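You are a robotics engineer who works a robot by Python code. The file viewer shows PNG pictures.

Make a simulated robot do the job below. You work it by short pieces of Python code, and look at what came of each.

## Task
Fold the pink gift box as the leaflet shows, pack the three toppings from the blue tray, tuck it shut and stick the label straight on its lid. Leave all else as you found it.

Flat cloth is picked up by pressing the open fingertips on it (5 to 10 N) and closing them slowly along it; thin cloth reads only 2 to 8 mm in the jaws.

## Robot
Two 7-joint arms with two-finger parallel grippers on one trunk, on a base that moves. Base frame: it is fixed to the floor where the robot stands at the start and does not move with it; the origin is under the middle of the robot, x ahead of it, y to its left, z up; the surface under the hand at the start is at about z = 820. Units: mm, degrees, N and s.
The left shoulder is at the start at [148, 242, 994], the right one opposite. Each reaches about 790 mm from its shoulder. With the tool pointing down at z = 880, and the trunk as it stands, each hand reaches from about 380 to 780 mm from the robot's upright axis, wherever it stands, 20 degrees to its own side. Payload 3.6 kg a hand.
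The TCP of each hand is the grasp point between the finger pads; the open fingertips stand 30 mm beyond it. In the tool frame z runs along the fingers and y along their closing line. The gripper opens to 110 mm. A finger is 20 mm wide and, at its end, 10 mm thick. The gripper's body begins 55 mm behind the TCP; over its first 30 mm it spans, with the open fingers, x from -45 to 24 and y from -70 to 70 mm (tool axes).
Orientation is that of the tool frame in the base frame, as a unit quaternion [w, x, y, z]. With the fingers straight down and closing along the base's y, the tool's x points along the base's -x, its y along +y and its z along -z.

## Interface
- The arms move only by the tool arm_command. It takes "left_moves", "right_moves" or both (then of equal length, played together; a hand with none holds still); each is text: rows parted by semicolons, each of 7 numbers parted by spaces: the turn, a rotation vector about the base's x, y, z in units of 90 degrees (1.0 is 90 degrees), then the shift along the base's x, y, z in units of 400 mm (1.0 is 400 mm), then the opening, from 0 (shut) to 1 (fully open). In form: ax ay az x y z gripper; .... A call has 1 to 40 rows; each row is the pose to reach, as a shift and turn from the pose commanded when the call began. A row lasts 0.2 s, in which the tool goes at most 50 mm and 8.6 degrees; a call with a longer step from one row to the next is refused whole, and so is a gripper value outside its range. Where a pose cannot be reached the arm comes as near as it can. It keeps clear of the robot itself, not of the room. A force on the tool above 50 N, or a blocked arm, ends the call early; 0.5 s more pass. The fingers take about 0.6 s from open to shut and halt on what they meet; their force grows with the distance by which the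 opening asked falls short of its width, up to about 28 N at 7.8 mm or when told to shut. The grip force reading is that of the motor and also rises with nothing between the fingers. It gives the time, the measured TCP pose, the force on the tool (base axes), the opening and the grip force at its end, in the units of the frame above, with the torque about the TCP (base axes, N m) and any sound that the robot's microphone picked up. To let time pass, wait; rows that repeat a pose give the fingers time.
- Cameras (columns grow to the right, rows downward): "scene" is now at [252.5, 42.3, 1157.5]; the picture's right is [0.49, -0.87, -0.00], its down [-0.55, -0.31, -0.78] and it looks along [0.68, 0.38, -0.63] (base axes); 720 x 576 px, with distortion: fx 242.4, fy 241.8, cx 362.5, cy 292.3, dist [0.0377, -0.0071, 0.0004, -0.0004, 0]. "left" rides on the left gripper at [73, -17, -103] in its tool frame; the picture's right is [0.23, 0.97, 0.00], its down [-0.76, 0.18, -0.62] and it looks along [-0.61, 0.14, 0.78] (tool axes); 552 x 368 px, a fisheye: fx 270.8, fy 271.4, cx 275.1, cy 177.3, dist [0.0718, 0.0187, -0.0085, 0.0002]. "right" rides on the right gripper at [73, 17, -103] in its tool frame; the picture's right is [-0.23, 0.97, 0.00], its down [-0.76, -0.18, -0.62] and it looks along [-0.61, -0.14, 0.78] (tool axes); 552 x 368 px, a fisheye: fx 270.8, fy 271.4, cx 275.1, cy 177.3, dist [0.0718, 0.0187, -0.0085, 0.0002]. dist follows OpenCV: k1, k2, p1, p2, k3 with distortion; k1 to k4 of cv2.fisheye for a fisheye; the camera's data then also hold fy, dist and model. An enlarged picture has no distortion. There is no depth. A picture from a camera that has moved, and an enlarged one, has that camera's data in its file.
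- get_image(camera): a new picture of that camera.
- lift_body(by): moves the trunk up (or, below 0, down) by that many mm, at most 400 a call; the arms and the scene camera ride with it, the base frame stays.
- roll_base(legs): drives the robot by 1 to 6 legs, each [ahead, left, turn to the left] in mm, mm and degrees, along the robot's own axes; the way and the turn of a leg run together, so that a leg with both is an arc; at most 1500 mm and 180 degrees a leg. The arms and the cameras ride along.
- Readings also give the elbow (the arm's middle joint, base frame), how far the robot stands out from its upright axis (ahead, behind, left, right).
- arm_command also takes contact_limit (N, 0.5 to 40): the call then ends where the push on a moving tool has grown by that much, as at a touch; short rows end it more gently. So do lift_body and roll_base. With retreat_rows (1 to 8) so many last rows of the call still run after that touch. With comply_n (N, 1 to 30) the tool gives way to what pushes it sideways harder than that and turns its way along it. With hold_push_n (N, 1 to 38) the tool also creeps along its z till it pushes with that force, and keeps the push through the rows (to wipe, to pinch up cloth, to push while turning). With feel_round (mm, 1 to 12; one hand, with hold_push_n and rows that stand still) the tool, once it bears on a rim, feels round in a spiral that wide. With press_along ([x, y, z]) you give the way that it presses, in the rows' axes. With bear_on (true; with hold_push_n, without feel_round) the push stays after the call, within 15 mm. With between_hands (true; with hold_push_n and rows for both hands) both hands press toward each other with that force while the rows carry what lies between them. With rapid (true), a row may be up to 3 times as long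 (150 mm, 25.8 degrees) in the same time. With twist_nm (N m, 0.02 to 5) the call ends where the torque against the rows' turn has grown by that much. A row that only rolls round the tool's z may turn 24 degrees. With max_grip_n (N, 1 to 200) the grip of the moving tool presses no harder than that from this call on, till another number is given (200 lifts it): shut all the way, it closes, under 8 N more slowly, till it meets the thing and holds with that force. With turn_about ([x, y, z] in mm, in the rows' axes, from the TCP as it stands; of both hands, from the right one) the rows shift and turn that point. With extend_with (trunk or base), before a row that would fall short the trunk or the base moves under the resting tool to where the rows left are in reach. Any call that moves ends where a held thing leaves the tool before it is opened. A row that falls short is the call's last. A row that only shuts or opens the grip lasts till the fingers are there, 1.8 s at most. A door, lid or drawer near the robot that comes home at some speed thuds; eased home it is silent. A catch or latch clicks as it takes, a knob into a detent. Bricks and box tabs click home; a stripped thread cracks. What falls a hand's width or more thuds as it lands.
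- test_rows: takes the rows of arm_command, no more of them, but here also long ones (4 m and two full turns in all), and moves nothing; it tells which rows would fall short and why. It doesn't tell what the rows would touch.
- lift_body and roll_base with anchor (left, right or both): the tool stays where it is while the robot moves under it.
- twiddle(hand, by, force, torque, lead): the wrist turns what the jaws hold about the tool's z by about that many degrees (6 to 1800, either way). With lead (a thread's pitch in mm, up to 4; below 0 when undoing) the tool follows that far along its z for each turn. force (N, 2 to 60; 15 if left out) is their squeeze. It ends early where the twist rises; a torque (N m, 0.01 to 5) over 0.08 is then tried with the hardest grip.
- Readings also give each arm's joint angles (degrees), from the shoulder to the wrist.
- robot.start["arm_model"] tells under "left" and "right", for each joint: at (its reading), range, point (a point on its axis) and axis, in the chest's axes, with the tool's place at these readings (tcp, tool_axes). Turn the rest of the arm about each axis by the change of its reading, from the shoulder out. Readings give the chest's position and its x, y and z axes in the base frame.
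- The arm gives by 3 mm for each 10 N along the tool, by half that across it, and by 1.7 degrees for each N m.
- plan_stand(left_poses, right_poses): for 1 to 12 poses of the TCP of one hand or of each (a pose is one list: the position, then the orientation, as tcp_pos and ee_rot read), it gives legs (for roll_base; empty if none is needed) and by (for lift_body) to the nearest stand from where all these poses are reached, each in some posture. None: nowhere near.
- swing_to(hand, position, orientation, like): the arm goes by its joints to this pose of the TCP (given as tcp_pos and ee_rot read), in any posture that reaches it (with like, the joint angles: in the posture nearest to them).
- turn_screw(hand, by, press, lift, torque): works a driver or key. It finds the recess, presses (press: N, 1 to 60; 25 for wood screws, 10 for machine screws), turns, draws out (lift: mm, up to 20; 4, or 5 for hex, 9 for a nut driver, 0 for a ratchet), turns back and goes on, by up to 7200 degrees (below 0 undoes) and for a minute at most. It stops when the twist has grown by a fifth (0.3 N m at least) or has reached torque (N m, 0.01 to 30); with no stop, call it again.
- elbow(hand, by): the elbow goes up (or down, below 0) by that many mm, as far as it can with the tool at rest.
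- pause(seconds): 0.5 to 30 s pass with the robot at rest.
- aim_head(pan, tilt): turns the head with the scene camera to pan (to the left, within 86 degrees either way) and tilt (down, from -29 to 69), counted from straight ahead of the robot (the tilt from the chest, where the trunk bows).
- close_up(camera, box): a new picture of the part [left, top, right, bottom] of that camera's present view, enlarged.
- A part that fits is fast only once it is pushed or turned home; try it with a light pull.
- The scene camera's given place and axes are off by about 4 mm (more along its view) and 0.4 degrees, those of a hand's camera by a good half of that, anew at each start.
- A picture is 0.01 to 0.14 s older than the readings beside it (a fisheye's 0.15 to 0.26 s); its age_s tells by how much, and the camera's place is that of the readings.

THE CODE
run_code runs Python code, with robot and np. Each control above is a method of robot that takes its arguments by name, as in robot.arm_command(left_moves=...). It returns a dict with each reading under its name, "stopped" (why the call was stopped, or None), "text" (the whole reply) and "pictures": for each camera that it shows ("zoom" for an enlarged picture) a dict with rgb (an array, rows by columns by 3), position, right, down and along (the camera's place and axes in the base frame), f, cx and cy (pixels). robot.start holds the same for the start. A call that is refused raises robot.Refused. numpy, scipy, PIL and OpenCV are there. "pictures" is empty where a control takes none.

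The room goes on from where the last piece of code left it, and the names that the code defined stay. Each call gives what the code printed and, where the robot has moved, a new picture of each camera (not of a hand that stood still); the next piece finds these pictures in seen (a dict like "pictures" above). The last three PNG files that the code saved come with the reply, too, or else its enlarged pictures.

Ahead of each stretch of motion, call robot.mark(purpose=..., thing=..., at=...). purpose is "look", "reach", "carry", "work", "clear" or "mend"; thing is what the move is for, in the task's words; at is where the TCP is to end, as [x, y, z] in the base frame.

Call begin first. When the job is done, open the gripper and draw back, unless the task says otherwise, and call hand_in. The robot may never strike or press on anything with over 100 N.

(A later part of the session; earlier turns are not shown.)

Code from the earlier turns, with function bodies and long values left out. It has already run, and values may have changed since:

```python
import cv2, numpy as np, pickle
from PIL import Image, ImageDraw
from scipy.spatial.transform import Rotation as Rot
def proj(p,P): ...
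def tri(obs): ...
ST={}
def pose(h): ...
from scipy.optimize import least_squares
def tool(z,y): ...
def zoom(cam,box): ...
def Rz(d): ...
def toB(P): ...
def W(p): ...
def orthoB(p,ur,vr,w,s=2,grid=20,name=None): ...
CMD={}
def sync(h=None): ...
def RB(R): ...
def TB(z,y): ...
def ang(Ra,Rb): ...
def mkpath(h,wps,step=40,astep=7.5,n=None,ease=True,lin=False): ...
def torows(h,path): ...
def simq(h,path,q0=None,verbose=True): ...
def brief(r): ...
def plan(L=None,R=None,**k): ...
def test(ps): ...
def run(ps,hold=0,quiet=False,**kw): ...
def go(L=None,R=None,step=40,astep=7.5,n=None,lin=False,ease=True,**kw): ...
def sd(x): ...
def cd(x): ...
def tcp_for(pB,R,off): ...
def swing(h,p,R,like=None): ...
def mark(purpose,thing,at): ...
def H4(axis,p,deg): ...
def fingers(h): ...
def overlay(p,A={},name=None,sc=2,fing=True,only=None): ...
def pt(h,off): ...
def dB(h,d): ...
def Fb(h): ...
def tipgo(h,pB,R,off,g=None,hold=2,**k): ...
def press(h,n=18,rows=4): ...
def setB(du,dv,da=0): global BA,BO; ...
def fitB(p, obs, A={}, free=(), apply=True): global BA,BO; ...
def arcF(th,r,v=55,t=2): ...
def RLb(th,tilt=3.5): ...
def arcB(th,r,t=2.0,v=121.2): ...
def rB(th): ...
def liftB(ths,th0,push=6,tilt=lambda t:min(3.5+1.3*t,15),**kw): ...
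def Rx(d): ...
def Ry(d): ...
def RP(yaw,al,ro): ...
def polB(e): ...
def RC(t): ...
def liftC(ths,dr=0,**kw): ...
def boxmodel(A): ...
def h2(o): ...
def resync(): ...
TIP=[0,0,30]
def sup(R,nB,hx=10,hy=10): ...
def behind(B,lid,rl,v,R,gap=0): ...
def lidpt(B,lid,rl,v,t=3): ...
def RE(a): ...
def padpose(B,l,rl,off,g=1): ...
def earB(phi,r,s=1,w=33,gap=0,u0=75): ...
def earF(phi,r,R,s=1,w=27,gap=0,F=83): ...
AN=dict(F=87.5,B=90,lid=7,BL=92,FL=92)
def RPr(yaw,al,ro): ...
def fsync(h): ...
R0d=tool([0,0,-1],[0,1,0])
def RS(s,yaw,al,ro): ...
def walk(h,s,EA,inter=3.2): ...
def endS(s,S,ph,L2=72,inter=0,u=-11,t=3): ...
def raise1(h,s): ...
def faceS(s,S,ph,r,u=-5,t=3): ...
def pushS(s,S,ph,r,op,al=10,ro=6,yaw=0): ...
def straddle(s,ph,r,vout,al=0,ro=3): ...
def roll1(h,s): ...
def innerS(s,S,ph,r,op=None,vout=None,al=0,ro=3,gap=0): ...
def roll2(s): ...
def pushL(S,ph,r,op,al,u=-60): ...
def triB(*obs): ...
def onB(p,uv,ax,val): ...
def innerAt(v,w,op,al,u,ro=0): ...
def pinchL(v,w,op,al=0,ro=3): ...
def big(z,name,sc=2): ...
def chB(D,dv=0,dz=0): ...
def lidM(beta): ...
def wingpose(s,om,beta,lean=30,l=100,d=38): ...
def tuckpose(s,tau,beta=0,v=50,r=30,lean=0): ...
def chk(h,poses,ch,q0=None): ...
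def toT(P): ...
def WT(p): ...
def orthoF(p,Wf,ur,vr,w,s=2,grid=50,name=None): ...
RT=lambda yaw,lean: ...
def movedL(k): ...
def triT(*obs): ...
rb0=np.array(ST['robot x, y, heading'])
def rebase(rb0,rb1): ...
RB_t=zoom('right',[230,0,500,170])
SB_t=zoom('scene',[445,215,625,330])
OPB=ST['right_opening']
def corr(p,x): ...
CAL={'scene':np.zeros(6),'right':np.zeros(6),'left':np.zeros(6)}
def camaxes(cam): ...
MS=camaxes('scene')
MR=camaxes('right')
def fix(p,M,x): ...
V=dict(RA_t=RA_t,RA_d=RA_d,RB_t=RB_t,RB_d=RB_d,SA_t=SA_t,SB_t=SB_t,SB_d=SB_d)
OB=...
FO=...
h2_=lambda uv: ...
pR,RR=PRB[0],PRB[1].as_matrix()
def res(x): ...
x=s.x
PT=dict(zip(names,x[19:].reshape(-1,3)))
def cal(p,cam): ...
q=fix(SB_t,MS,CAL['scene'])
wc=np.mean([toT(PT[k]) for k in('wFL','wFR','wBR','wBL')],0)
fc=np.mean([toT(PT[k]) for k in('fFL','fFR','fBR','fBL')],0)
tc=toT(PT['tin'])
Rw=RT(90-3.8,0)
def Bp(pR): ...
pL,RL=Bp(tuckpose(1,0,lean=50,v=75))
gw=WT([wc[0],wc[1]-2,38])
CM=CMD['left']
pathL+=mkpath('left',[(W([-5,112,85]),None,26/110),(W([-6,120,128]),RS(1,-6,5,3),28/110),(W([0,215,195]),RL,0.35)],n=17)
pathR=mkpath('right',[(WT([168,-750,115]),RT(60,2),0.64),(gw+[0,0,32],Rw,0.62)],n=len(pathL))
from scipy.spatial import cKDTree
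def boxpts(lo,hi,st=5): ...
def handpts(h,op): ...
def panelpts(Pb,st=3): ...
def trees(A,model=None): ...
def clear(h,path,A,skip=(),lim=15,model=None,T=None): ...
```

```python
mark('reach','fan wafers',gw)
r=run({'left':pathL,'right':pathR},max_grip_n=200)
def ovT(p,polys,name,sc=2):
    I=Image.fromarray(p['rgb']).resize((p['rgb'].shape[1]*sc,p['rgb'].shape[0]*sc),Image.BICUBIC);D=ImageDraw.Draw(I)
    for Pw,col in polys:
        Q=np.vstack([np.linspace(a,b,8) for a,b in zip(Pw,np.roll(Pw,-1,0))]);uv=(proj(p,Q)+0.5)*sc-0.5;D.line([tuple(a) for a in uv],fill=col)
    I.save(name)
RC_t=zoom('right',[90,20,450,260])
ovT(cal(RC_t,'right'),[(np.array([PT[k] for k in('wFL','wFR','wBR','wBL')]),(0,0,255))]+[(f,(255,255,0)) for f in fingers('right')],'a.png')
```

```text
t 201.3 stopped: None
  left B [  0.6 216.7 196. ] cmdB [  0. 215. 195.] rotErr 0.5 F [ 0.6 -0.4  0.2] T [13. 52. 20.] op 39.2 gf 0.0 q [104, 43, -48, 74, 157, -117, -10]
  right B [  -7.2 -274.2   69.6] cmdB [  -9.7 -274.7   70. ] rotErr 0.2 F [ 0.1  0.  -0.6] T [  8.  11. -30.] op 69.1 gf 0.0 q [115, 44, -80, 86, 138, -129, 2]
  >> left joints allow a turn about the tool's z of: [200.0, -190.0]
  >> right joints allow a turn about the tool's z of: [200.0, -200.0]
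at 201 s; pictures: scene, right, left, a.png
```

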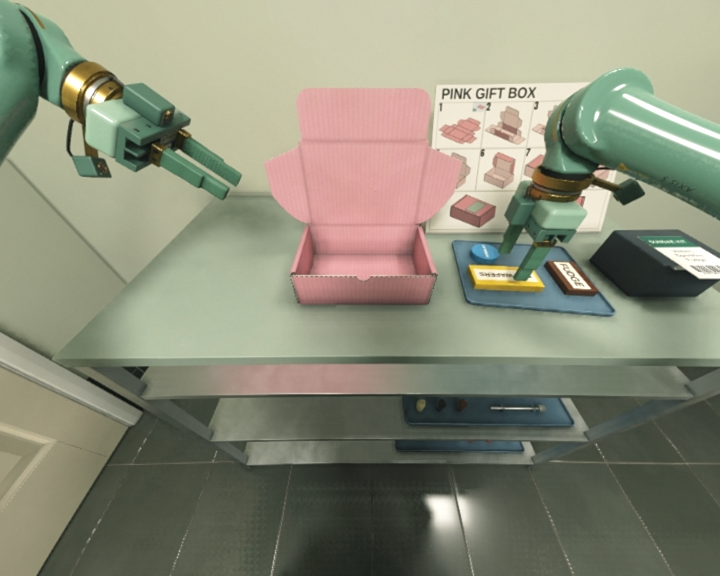

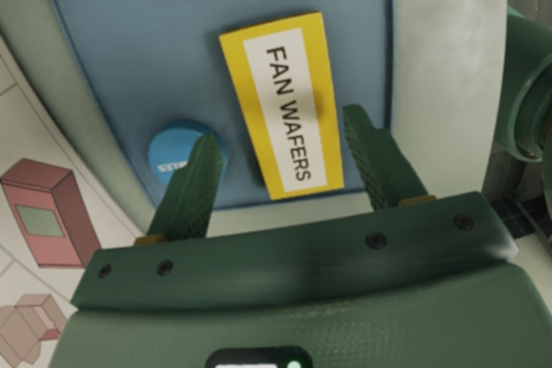

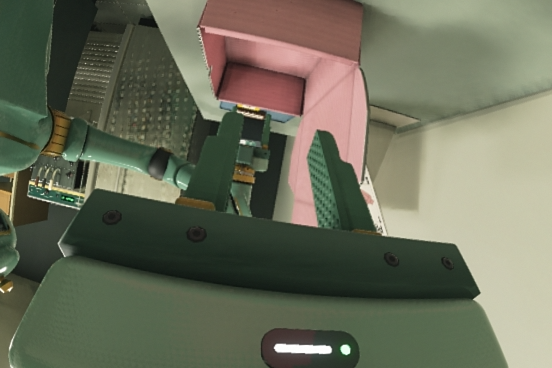

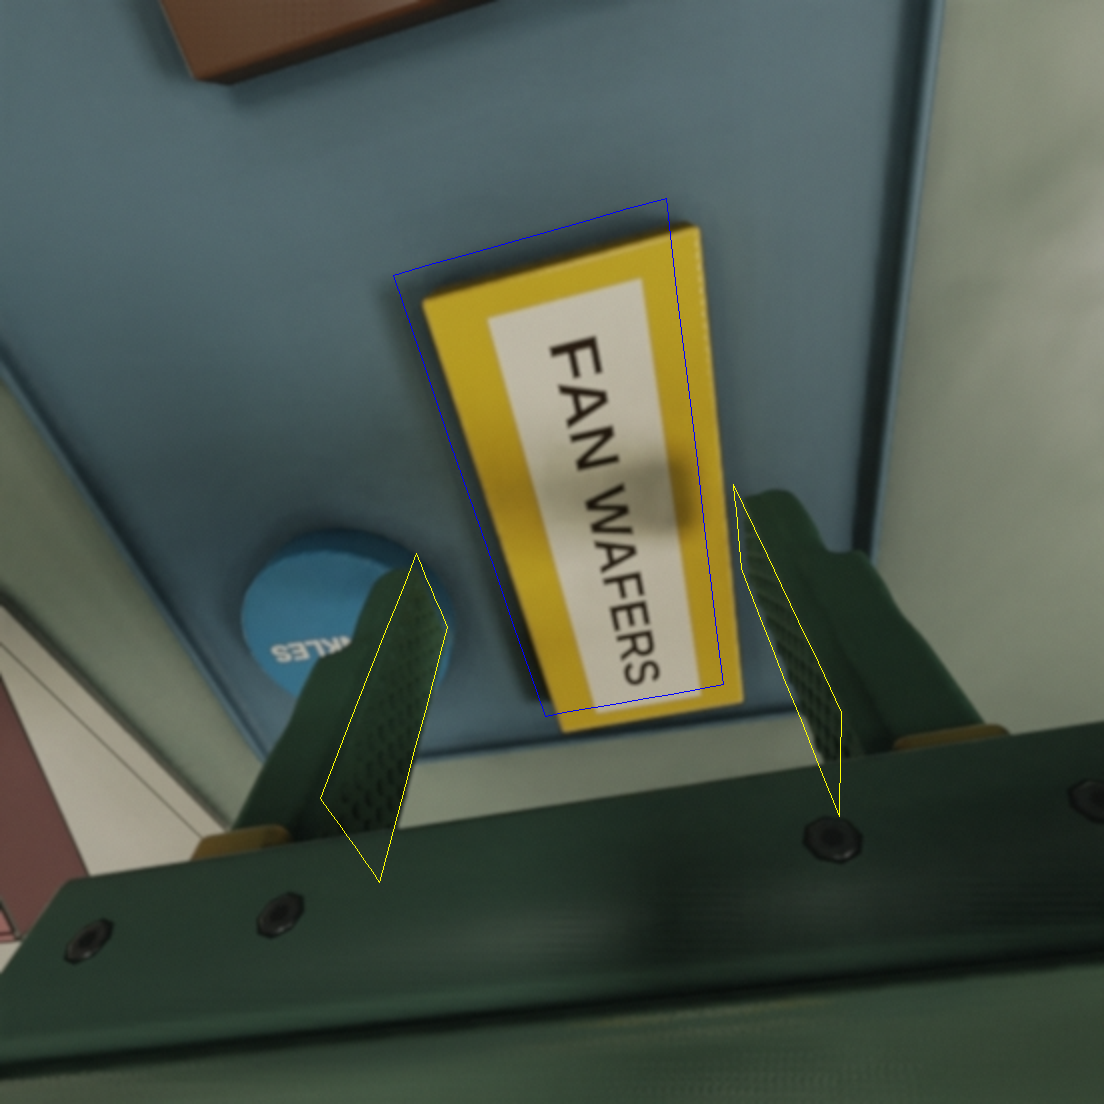

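```python
VM={k:(MS if k[0]=='S' else MR) for k in V}
V['RC_t']=RC_t;VM['RC_t']=camaxes('right')
for n,uv in dict(wFR=(699,228),wBR=(423,301),wBL=(562,733),wFL=(743,702),fBL=(196,78)).items(): OB[n]['RC_t']=uv
pC,RC=pose('right');RC=RC.as_matrix()
FO2=[(k,sx,sy,uv,pR,RR,OPB) for k,sx,sy,uv in FO]
def BAfit(verbose=True,wf=1.5):
    global PT
    names=list(OB)
    X0=np.array([tri([(V[k],*h2_(uv)) for k,uv in OB[n].items()])[0] for n in names])
    def res(x):
        cs,cr,f,dA_=x[:6],x[6:12],x[12:15],x[15:19];X=x[19:].reshape(-1,3);out=[];VV={}
        for k,p in V.items():
            q=fix(p,VM[k],cs if k[0]=='S' else cr)
            if k[1]=='A':
                Rk=Rz(dA_[3]);o=np.r_[rb0[:2],0];q['position']=o+Rk@(q['position']-o)+dA_[:3]
                for a in('right','down','along'): q[a]=Rk@q[a]
            VV[k]=q
        for n,P_ in zip(names,X):
            for k,uv in OB[n].items(): out+=list((proj(VV[k],P_)[0]-h2_(uv))/1.0)
        for k,sx,sy,uv,p_,R_,op in FO2: out+=list((proj(VV[k],p_+R_@[sx*(10+f[0]),sy*(op/2+f[1]),30+f[2]])[0]-h2_(uv))/wf)
        out+=list(cs/[3,3,6,.4,.4,.4])+list(cr/[2,2,3,.25,.25,.25])+list(f/[1,.7,1])+list(dA_/[3,3,.5,.2])+[(X[names.index('dBL')][2]-821.5)/1.5]
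        return np.array(out)
    s=least_squares(res,np.r_[np.zeros(19),X0.ravel()]);x=s.x
    print('rms',np.sqrt(np.mean(s.fun**2)),'scene',x[:6].round(2),'right',x[6:12].round(2),'f',x[12:15],'A',x[15:19].round(2))
    PT=dict(zip(names,x[19:].reshape(-1,3)));CAL['scene']=x[:6].copy();CAL['right']=x[6:12].copy()
    if verbose:
        for n in names: print(n,toT(PT[n]).round(1))
    i=0
    for n in names:
        for k in OB[n]:
            if np.abs(s.fun[i:i+2]).max()>2.5: print('  res',n,k,s.fun[i:i+2].round(1))
            i+=2
    print(s.fun[i:].round(1))
BAfit()
print(toT(pC))
```

```text
rms 1.3673411467931202 scene [  5.2  -0.  -15.1  -0.2  -1.5   0. ] right [-3.9  1.9  0.3  0.6  0.5 -0.1] f [-0.2  2.5 -1.9] A [ 2.5  0.2  0.3 -0.3]
wFL [ 138.7 -649.7   21.6]
wFR [ 131.3 -770.7   19.6]
wBR [ 187.1 -774.2   19.3]
wBL [ 193.8 -653.    21.7]
wFLb [ 138.4 -649.6    8. ]
wFRb [ 131.6 -770.5    5.1]
fFL [ 125.3 -810.5   17.5]
fFR [ 122.4 -860.5   15.8]
fBL [ 211.8 -817.2   16.2]
fBR [ 208.1 -866.5   16.2]
fFLb [ 125.4 -810.3    4.2]
tin [ 241.4 -702.1   20. ]
lFL [  92.7 -949.8   72.9]
lFR [   93.5 -1030.4    71.2]
lBL [ 210.3 -949.    71.8]
lBR [  212.6 -1028.     70.2]
hL [ 176.1 -950.7   71.7]
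hR [  176.8 -1028.3    70.7]
dBL [ 235.9 -925.4   -2.4]
bar [ 117.5 -937.    71.3]
  res wFR RC_t [-3.1 -0.4]
  res wBL SA_t [-2.6 -0.2]
  res wFLb SA_t [-2.5 -0.7]
  res fFR RA_t [-2.5  0. ]
  res lFL RB_d [3.8 0.9]
  res lFR RA_d [-2.8 -0.8]
  res hR RB_d [3.3 0. ]
  res hR SB_d [3.  0.8]
[-2.6 -1.  -3.4 -0.  -2.1  1.4 -2.2  2.2 -0.8  0.8 -0.5  0.3  1.7 -0.  -2.5 -0.5 -3.7  0.  -2.   1.   0.1  2.5  1.9 -0.4 -0.2  3.6 -1.9  0.8  0.1  0.7 -1.6
 -2.6]
[ 170.2 -716.5   69.6]
at 201 s; pictures: none, as the robot has not moved
```

```python
def projC(p,M,c,P_,fish):
    # c: 3 shift, 3 rotation, 1 focal scale (percent)
    Rk=M@Rot.from_rotvec(np.radians(c[3:6])).as_matrix();o=np.array(p['position'])+M@c[:3]
    d=(np.atleast_2d(P_)-o)@Rk;r=np.hypot(d[:,0],d[:,1])+1e-9;th=np.arctan2(r,d[:,2])
    th2=th*(1+c[6]/100) if fish else np.arctan2(r*(1+c[6]/100),d[:,2])
    d2=np.c_[np.sin(th2)*d[:,0]/r,np.sin(th2)*d[:,1]/r,np.cos(th2)]@M.T
    return proj(p,np.array(p['position'])+100*d2)
def BAfit(verbose=True,wf=1.5,sk=2.0):
    global PT
    names=list(OB)
    X0=np.array([tri([(V[k],*h2_(uv)) for k,uv in OB[n].items()])[0] for n in names])
    o=np.r_[rb0[:2],0]
    def res(x):
        cs,cr,f,dA_=x[:7],x[7:14],x[14:17],x[17:21];X=x[21:].reshape(-1,3);out=[]
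        def pr(k,P_):
            if k[1]=='A': P_=o+Rz(-dA_[3])@(P_-dA_[:3]-o)
            return projC(V[k],VM[k],cs if k[0]=='S' else cr,P_,k[0]!='S')[0]
        for n,P_ in zip(names,X):
            for k,uv in OB[n].items(): out+=list(pr(k,P_)-h2_(uv))
        for k,sx,sy,uv,p_,R_,op in FO2: out+=list((pr(k,p_+R_@[sx*(10+f[0]),sy*(op/2+f[1]),30+f[2]])-h2_(uv))/wf)
        out+=list(cs/[3,3,6,.4,.4,.4,sk])+list(cr/[2,2,3,.25,.25,.25,sk])+list(f/[1,.7,1])+list(dA_/[3,3,.5,.2])+[(X[names.index('dBL')][2]-821.5)/1.5]
        return np.array(out)
    s=least_squares(res,np.r_[np.zeros(21),X0.ravel()]);x=s.x
    print('rms',np.sqrt(np.mean(s.fun**2)),'scene',x[:7].round(2).tolist(),'right',x[7:14].round(2).tolist(),'f',x[14:17],'A',x[17:21].round(2))
    PT=dict(zip(names,x[21:].reshape(-1,3)));CAL['scene']=x[:7].copy();CAL['right']=x[7:14].copy()
    if verbose:
        for n in names: print(n,toT(PT[n]).round(1))
    i=0
    for n in names:
        for k in OB[n]:
            if np.abs(s.fun[i:i+2]).max()>2.5: print('  res',n,k,s.fun[i:i+2].round(1))
            i+=2
    print(s.fun[i:].round(1))
BAfit()
```

```text
rms 1.1759412189448601 scene [-0.56, 2.06, -16.72, -0.05, -0.59, -0.15, 2.34] right [-3.85, 1.88, 5.23, 0.61, 0.5, -0.1, -2.05] f [-0.3  2.  -2.2] A [-0.5 -2.4 -0.2  0. ]
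wFL [ 137.7 -648.1   21.4]
wFR [ 131.5 -769.9   19. ]
wBR [ 187.4 -773.3   18.6]
wBL [ 193.1 -651.5   21.2]
wFLb [ 137.2 -648.     8.2]
wFRb [ 131.8 -769.7    4.6]
fFL [ 125.7 -810.    17.1]
fFR [ 122.7 -860.1   15.9]
fBL [ 212.  -816.6   15.6]
fBR [ 208.7 -866.2   15.8]
fFLb [ 125.7 -809.7    3.9]
tin [ 241.1 -700.8   19.2]
lFL [  92.7 -949.7   73.6]
lFR [   92.5 -1028.1    74.1]
lBL [ 210.1 -948.6   72.5]
lBR [  211.  -1026.3    72.4]
hL [ 175.8 -950.    72.6]
hR [  175.2 -1026.4    73.1]
dBL [ 236.1 -925.3   -2.4]
bar [ 117.5 -936.7   71.9]
  res wFR RB_t [ 3.  -1.7]
  res wFR RC_t [-3.2 -0.7]
  res hR RB_d [ 2.6 -0. ]
  res hR SB_d [2.7 0.1]
[-2.4 -1.2 -3.5 -0.4 -2.4  1.  -2.4  1.9 -0.8  0.3 -0.6 -0.1 -0.2  0.7 -2.8 -0.1 -1.5 -0.4  1.2 -1.9  0.9  1.7  2.4  2.  -0.4 -1.  -0.3  2.9 -2.2 -0.2 -0.8
 -0.3  0.1 -2.6]
at 201 s; pictures: none, as the robot has not moved
```

```python
Rw=RT(90-3.2,0)
mark('reach','fan wafers',WT([161.5,-712,39]))
r=go(R=[(WT([161.5,-712,54]),Rw,0.62)],step=12,quiet=True);print(toT(pose('right')[0]))
r=go(R=[(WT([161.5,-712,39]),Rw,0.62)],step=5,ease=False,contact_limit=4,quiet=True);print(toT(pose('right')[0]),Fb('right'),r['stopped'])
z=zoom('right',[120,0,440,240]);big(z,'a.png');z2=zoom('scene',[450,220,570,310]);big(z2,'b.png',1)
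```

```text
[ 165.3 -712.4   53.3]
[ 163.9 -712.6   38.5] [-0.3 -0.1 -0.8] None
at 203 s; pictures: scene, right, a.png, b.png
```

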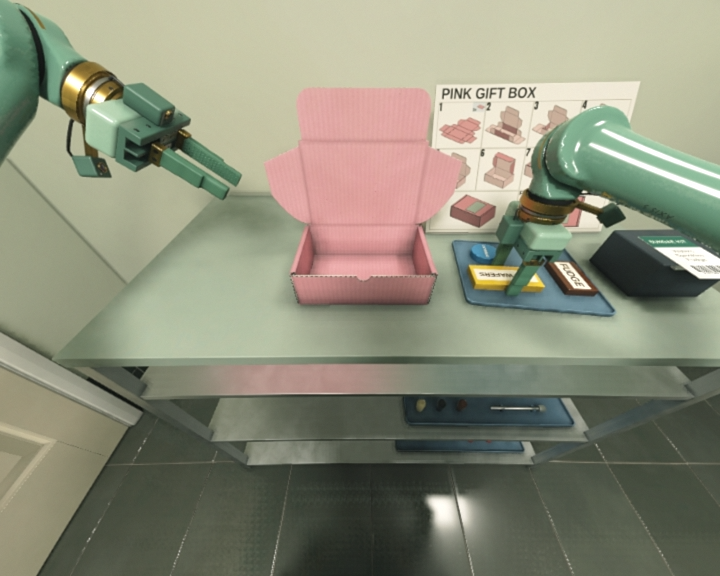

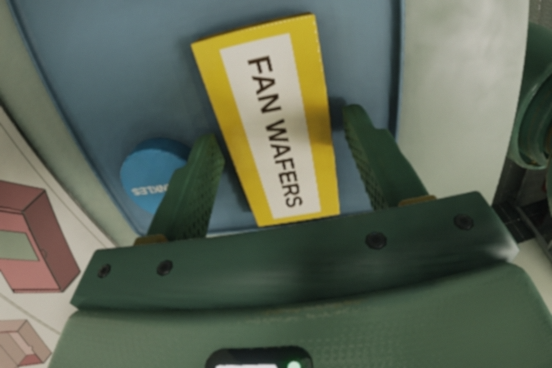

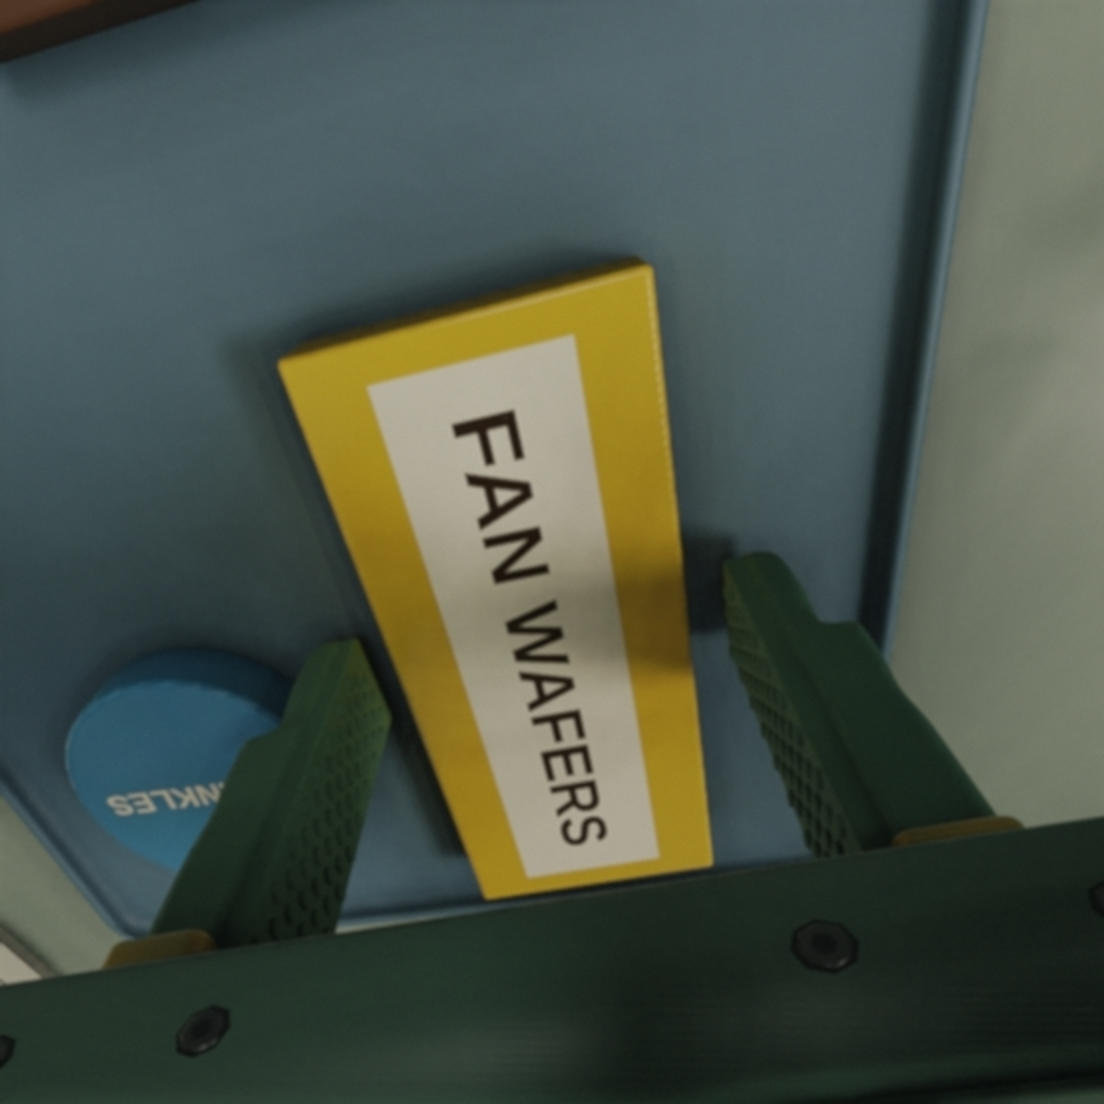

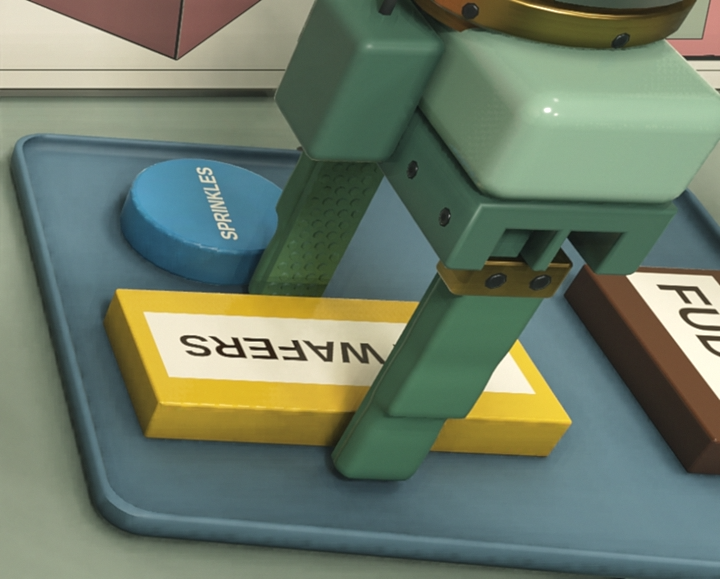

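```python
mark('reach','fan wafers',CMD['right'][0])
r=run({'right':[(CMD['right'][0],CMD['right'][1],0)]},max_grip_n=14,quiet=True);print(ST['right_opening'],ST['right_gripper_force'],Fb('right'),toT(pose('right')[0]))
RU=RB(Rz(90)@R0d)
tg=W([-23,0,36])
ps=plan(R=[(WT([161.5,-708,85]),Rw,0),(WT([160,-650,130]),Rw,0),(W([-22,-45,132]),RU,0),(W([-23,0,100]),RU,0),(W([-23,0,47]),RU,0)],step=38)
clear('right',[(p,R,0.5) for p,R,g in ps['right']],AN)
print([ (toB(p).round().tolist()) for p,R,g in ps['right']])
if 50<ST['right_opening']<58:
    mark('carry','fan wafers',tg)
    r=run(ps)
    z=zoom('scene',[280,190,450,320]);big(z,'a.png',1)
```

```text
53.9 13.6 [-0.3 -0.8  0. ] [ 163.2 -712.6   39.1]
right clearance {('f+', 'F'): (9.4, 10), ('f+', 'base'): (14.0, 10), ('f-', 'base'): (14.0, 10)}
[[-16.0, -268.0, 67.0], [-16.0, -262.0, 95.0], [-17.0, -232.0, 122.0], [-18.0, -195.0, 130.0], [-19.0, -155.0, 131.0], [-20.0, -111.0, 132.0], [-21.0, -69.0, 132.0], [-22.0, -31.0, 129.0], [-23.0, -1.0, 104.0], [-23.0, -0.0, 76.0], [-23.0, -0.0, 47.0]]
t 206.8 stopped: None
  left B [  0.7 216.7 196.4] cmdB [  0. 215. 195.] rotErr 0.5 F [0.  0.6 0.5] T [-28. -14.  30.] op 39.2 gf 0.0 q [105, 42, -48, 74, 157, -117, -10]
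  right B [-21.5  -1.1  47.7] cmdB [-23.  -0.  47.] rotErr 0.5 F [-0.7 -0.7 -1. ] T [ 28.  14. -10.] op 53.9 gf 12.8 q [116, 6, -85, 72, 133, -119, 16]
  >> right joints allow a turn about the tool's z of: [190.0, -210.0]
at 207 s; pictures: scene, right, a.png
```

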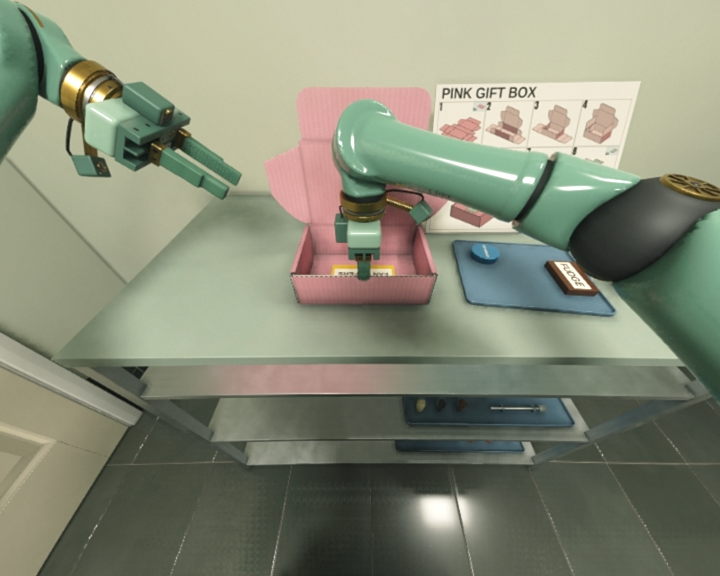

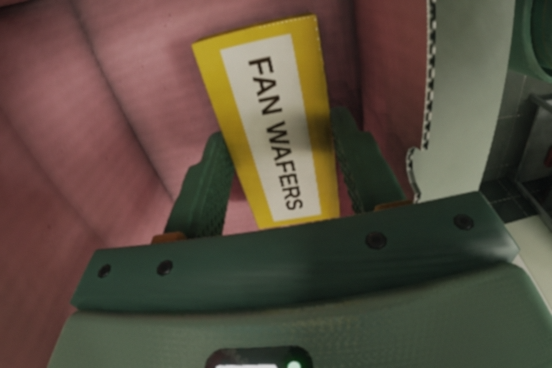

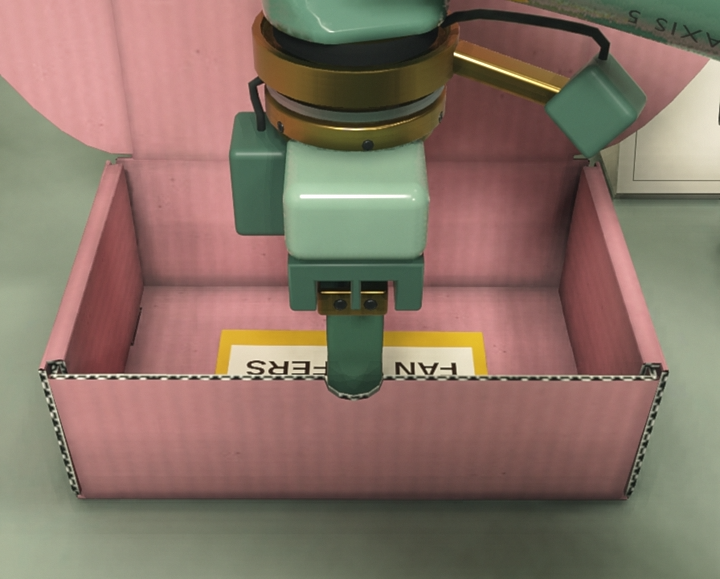

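```python
r=go(R=[(W([-23,0,32]),RU,0)],step=5,ease=False,contact_limit=2.5,quiet=True);print(toB(pose('right')[0]),Fb('right'),r['stopped'])
CMD['right']=(CMD['right'][0],RU,0)
p0=CMD['right'][0]
def tipT(pT,R): return WT(pT)-R@np.array([0,0,30.])
Rf=RT(86,11);gf=tipT([166.5,-838,9.5],Rf)
mark('clear','fan wafers',W([-23,0,125]))
r=run({'right':[(p0+[0,0,0.5],RU,63/110)]},quiet=True,max_grip_n=200)
mark('reach','fudge',gf)
ps=plan(R=[(W([-23,0,85]),RU,63/110),(W([-22,-25,122]),RU,0.6),(W([-18,-140,125]),RT(88,4),0.75),(WT([166,-790,105]),Rf,0.93),(tipT([166.5,-838,34],Rf),Rf,0.95)],step=42)
clear('right',ps['right'],AN)
r=run(ps)
RD_t=zoom('right',[90,0,450,260]);MD=camaxes('right')
def ovC(p,M,cam,polys,name,sc=2):
    I=Image.fromarray(p['rgb']).resize((p['rgb'].shape[1]*sc,p['rgb'].shape[0]*sc),Image.BICUBIC);D=ImageDraw.Draw(I)
    c=np.r_[CAL[cam],np.zeros(7)][:7]
    for Pw,col in polys:
        Q=np.vstack([np.linspace(a,b,8) for a,b in zip(Pw,np.roll(Pw,-1,0))]);ok=((Q-p['position'])@p['along'])>5
        uv=(projC(p,M,c,Q,cam!='scene')+0.5)*sc-0.5
        for i in range(len(Q)-1):
            if ok[i] and ok[i+1] and np.abs(uv[i:i+2]).max()<5000: D.line([tuple(uv[i]),tuple(uv[i+1])],fill=col)
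    I.save(name)
ovC(RD_t,MD,'right',[(np.array([PT[k] for k in('fFL','fFR','fBR','fBL')]),(0,0,255))]+[(f,(255,255,0)) for f in fingers('right')],'a.png');print(toT(pose('right')[0]),toT(CMD['right'][0]))
```

```text
[-21.7   0.3  36.2] [-0.3  0.2 -0.7] stopped in row 3 (right hand): the force on the tool changed by as much as was asked; the commanded pose now lies on the row's line, as far along as the tool got
right clearance {('f+', 'F'): (7.1, 0)}
t 212.4 stopped: None
  left B [  0.7 216.5 196.1] cmdB [  0. 215. 195.] rotErr 0.5 F [ 0.5 -0.8  0.9] T [  0.   0. -30.] op 39.2 gf 0.1 q [105, 42, -48, 74, 157, -117, -10]
  right B [ -11.3 -401.9   65. ] cmdB [ -10.9 -401.4   63.4] rotErr 0.5 F [ 0.2  0.1 -0.1] T [-1. 10. 10.] op 104.9 gf 0.1 q [109, 58, -72, 76, 140, -127, -22]
  >> right joints allow a turn about the tool's z of: [210.0, -170.0]
[ 165.6 -844.1   65. ] [ 166.1 -843.7   63.4]
at 212 s; pictures: scene, right, a.png
```

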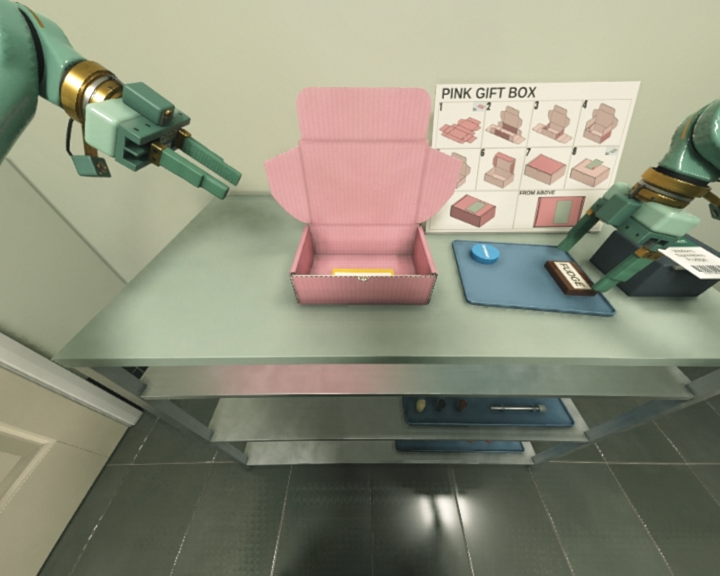

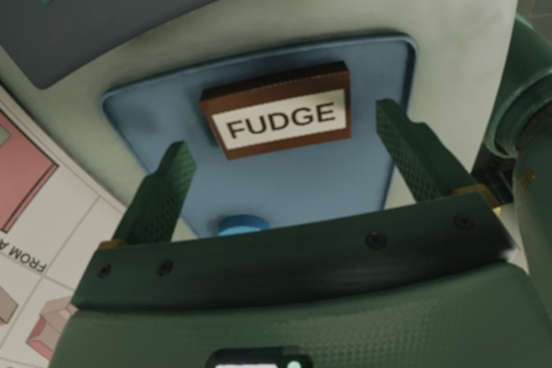

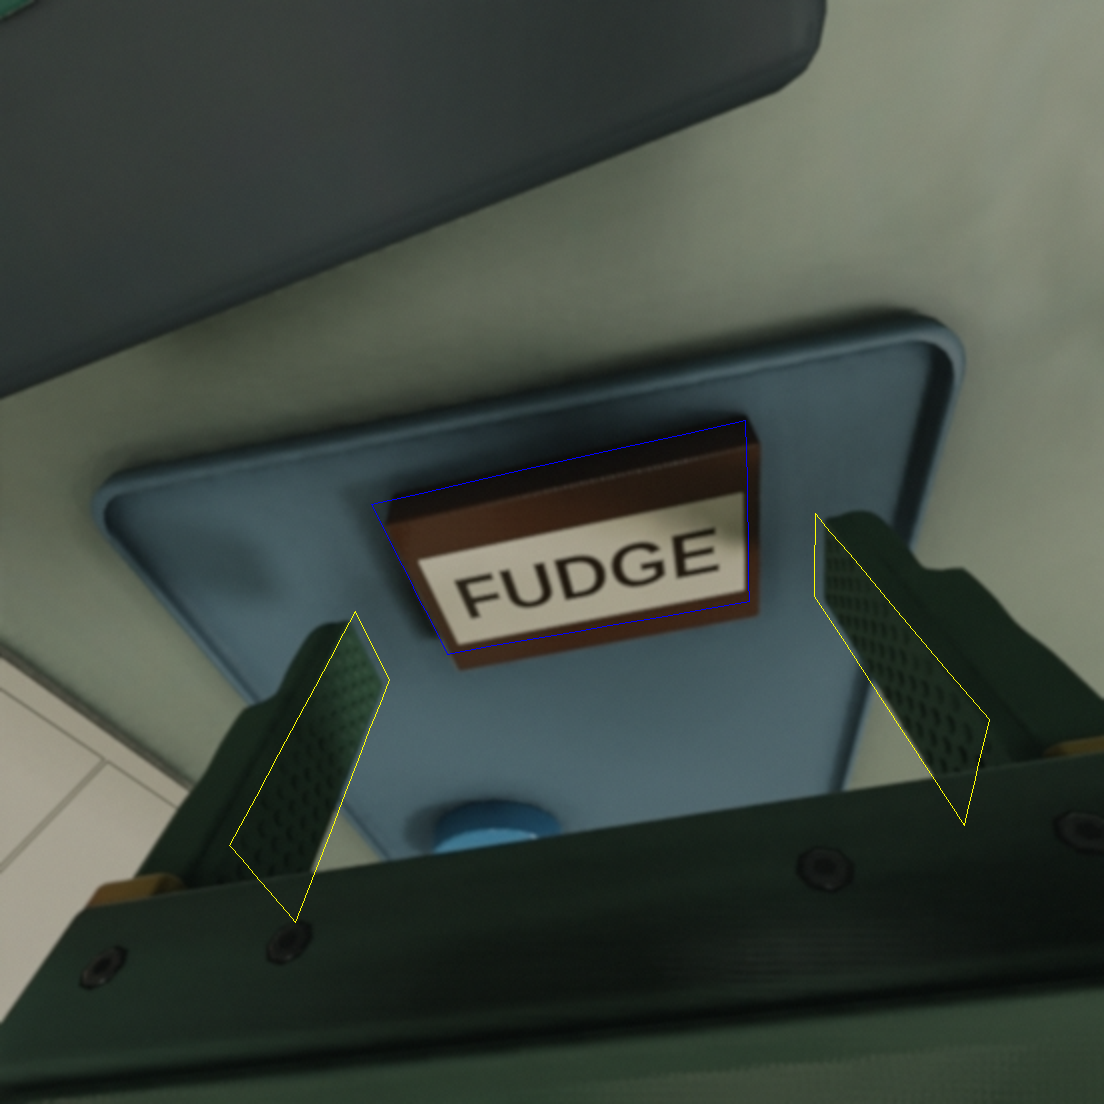

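```python
gf=tipT([164.5,-836.5,9.5],Rf)
mark('reach','fudge',gf)
r=go(R=[(gf+[0,0,12],Rf,0.93)],step=14,quiet=True)
r=go(R=[(gf,Rf,0.93)],step=5,ease=False,contact_limit=4,quiet=True);print(toT(pose('right')[0]),toT(gf),Fb('right'),r['stopped'])
r=run({'right':[(CMD['right'][0],Rf,0)]},max_grip_n=15,quiet=True);print(ST['right_opening'],ST['right_gripper_force'],Fb('right'),toT(pose('right')[0]))
z=zoom('right',[90,0,450,260]);big(z,'a.png',1)
Rb=RS(-1,0,0,11)
def tipB(pB,R): return W(pB)-R@np.array([0,0,30.])
tg=tipB([39,-39,7],Rb)
ps=plan(R=[(tipT([165,-830,60],Rf),Rf,0),(tipT([175,-740,100],RT(60,11)),RT(60,11),0),(tipB([15,-150,103],RT(15,11)),RT(15,11),0),(tipB([35,-50,98],Rb),Rb,0),(tipB([39,-39,70],Rb),Rb,0),(tipB([39,-39,18],Rb),Rb,0)],step=38)
clear('right',[(p,R,0.85) for p,R,g in ps['right']],AN);test(ps)
print([ (toB(p+R@np.array([0,0,30])).round().tolist()) for p,R,g in ps['right']])
```

```text
[ 165.1 -841.8   39.7] [ 164.1 -842.2   38.9] [-0.3  0.4 -0.3] None
84.4 13.1 [-0.2  0.6 -0.1] [ 164.3 -841.    39.2]
right clearance {('palm', 'lid'): (11.8, 16), ('palm', 'WR'): (11.8, 16), ('f-', 'SR'): (14.8, 16), ('f-', 'IR'): (8.3, 16), ('f+', 'base'): (13.1, 16), ('f-', 'base'): (13.1, 16)}
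right sim: err 0.0 minmargin 19 jump 11 [ 117.   11.  -87.   72.  120. -109.   95.] elbow [-169. -275.  206.]
17 rows: every row is in reach
[[-12.0, -392.0, 38.0], [-12.0, -387.0, 61.0], [-10.0, -373.0, 76.0], [-8.0, -347.0, 89.0], [-4.0, -316.0, 98.0], [-1.0, -289.0, 100.0], [1.0, -263.0, 101.0], [4.0, -239.0, 102.0], [7.0, -214.0, 103.0], [10.0, -187.0, 103.0], [14.0, -158.0, 103.0], [19.0, -122.0, 103.0], [28.0, -81.0, 101.0], [34.0, -52.0, 98.0], [39.0, -39.0, 72.0], [39.0, -39.0, 43.0], [39.0, -39.0, 18.0]]
at 216 s; pictures: scene, right, a.png
```

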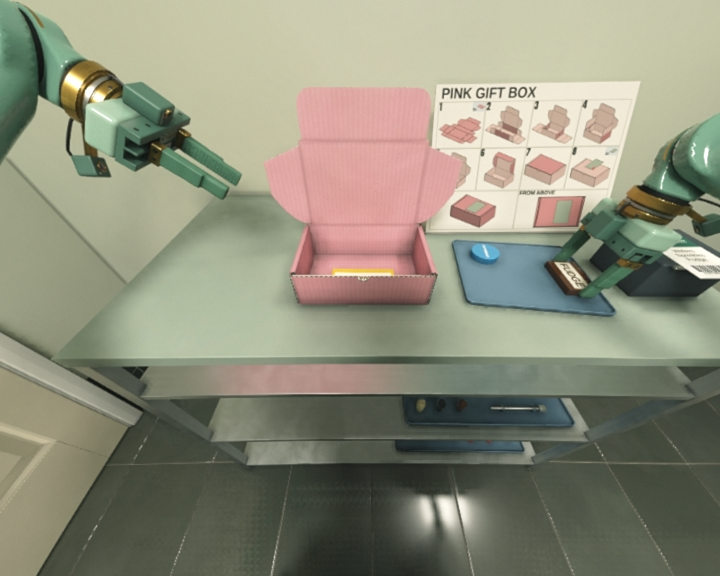

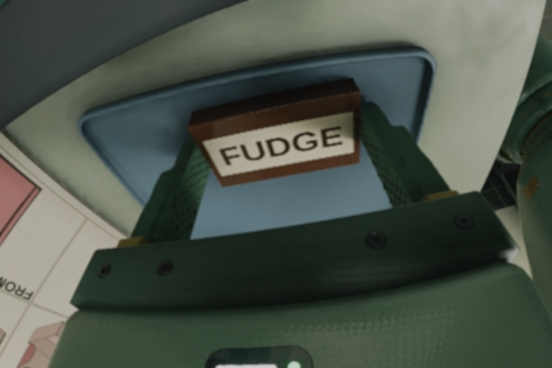

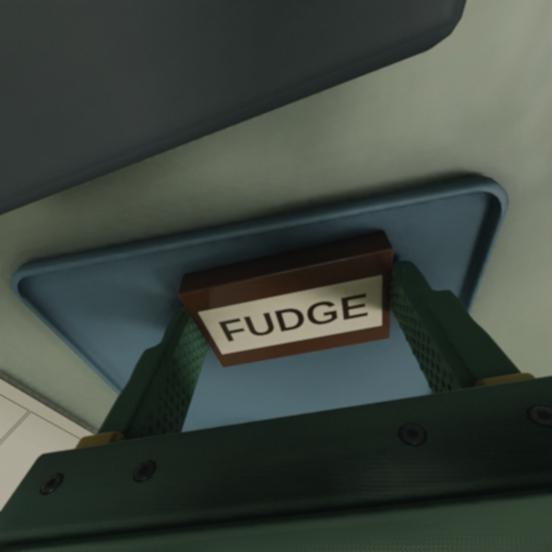

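```python
mark('carry','fudge',tg)
r=run(ps,quiet=True);print(pt('right',TIP),Fb('right'),r['stopped'],ST['right_opening'])
z=zoom('right',[90,0,450,260]);big(z,'a.png',1)
r=go(R=[(tipB([38.5,-39,3],Rb),Rb,0)],step=5,ease=False,contact_limit=2.5,quiet=True);print(pt('right',TIP),Fb('right'),r['stopped'])
CMD['right']=(CMD['right'][0],Rb,0)
z=zoom('scene',[280,190,450,320]);big(z,'b.png',1)
```

```text
[ 40.3 -38.1  18.2] [ 0.3  0.5 -1. ] None 84.4
[ 39.  -36.8   7.9] [ 0.2  0.6 -0.1] stopped in row 4 (right hand): the force on the tool changed by as much as was asked; the commanded pose now lies on the row's line, as far along as the tool got
at 221 s; pictures: scene, right, a.png, b.png
```

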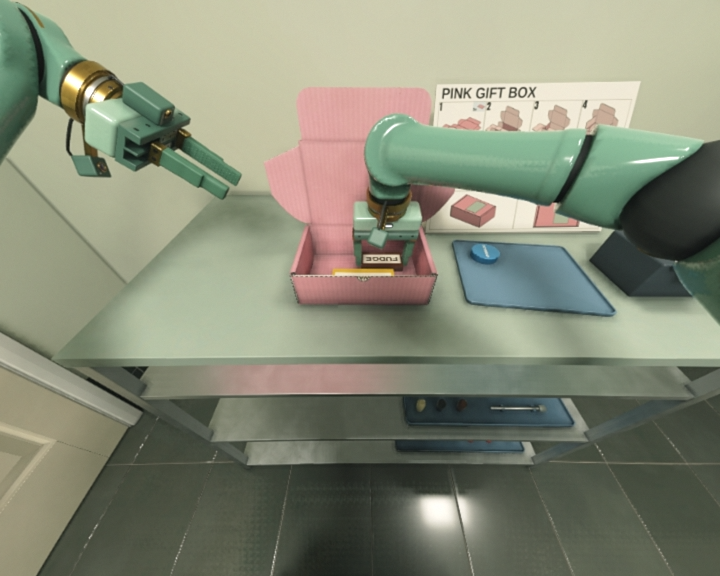

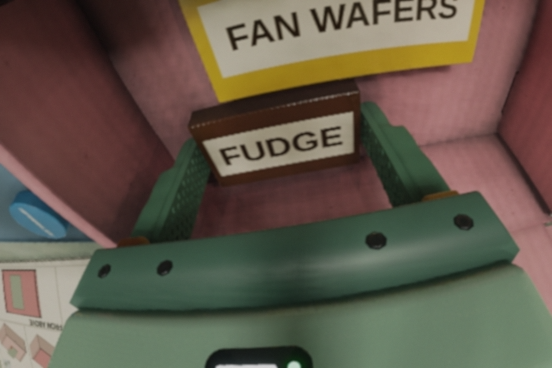

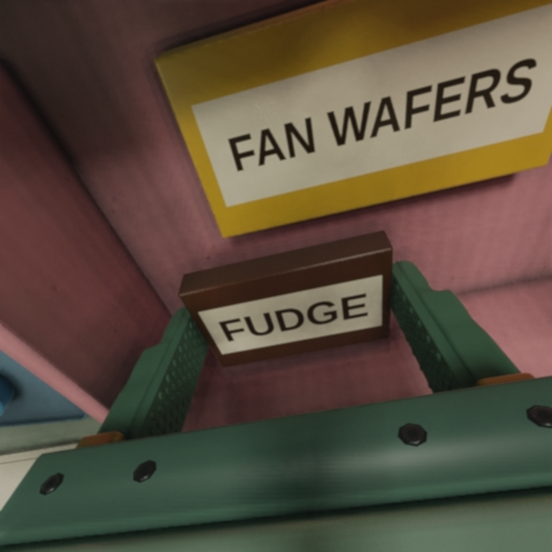

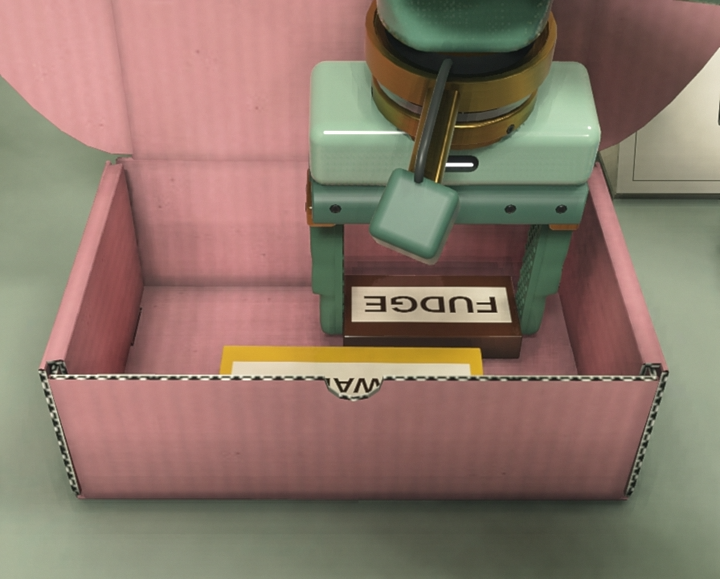

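```python
p0=CMD['right'][0]
mark('clear','fudge',tipB([30,-45,95],Rb))
r=run({'right':[(p0+[0,0,0.5],Rb,93/110)]},quiet=True,max_grip_n=200)
gt=tipT([240,-700.5,10],Rb)
mark('reach','sprinkles',gt)
ps=plan(R=[(tipB([37,-38,55],Rb),Rb,93/110),(tipB([30,-55,95],Rb),Rb,0.82),(tipB([28,-170,98],Rb),Rb,0.75),(tipB([42,-250,70],Rb),Rb,0.68),(gt+[0,0,24],Rb,0.68)],step=42)
clear('right',ps['right'],AN)
r=run(ps)
RE_t=zoom('right',[90,0,450,260]);ME=camaxes('right')
circ=np.array([PT['tin']+[28.5*np.cos(t),28.5*np.sin(t),0] for t in np.linspace(0,2*np.pi,24)[:-1]])
ovC(RE_t,ME,'right',[(circ,(255,0,0))]+[(f,(255,255,0)) for f in fingers('right')],'a.png');print(toT(pose('right')[0]),toT(CMD['right'][0]))
```

```text
right clearance {('f-', 'IR'): (10.3, 0), ('palm', 'lid'): (13.0, 0), ('palm', 'WR'): (13.0, 0)}
t 224.2 stopped: None
  left B [  1.  216.7 196. ] cmdB [  0. 215. 195.] rotErr 0.5 F [ 0.4 -0.8  1. ] T [-14.  28.  10.] op 39.2 gf 0.0 q [105, 42, -48, 74, 157, -117, -10]
  right B [  58.1 -260.4   63.5] cmdB [  56.8 -258.    63.4] rotErr 0.5 F [ 0.5 -0.5 -0.1] T [-29. -75.   0.] op 74.9 gf 0.1 q [122, 39, -94, 77, 124, -104, 70]
  >> right joints allow a turn about the tool's z of: [120.0, -270.0]
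[ 235.6 -702.9   63.5] [ 234.3 -700.5   63.4]
at 224 s; pictures: scene, right, a.png
```

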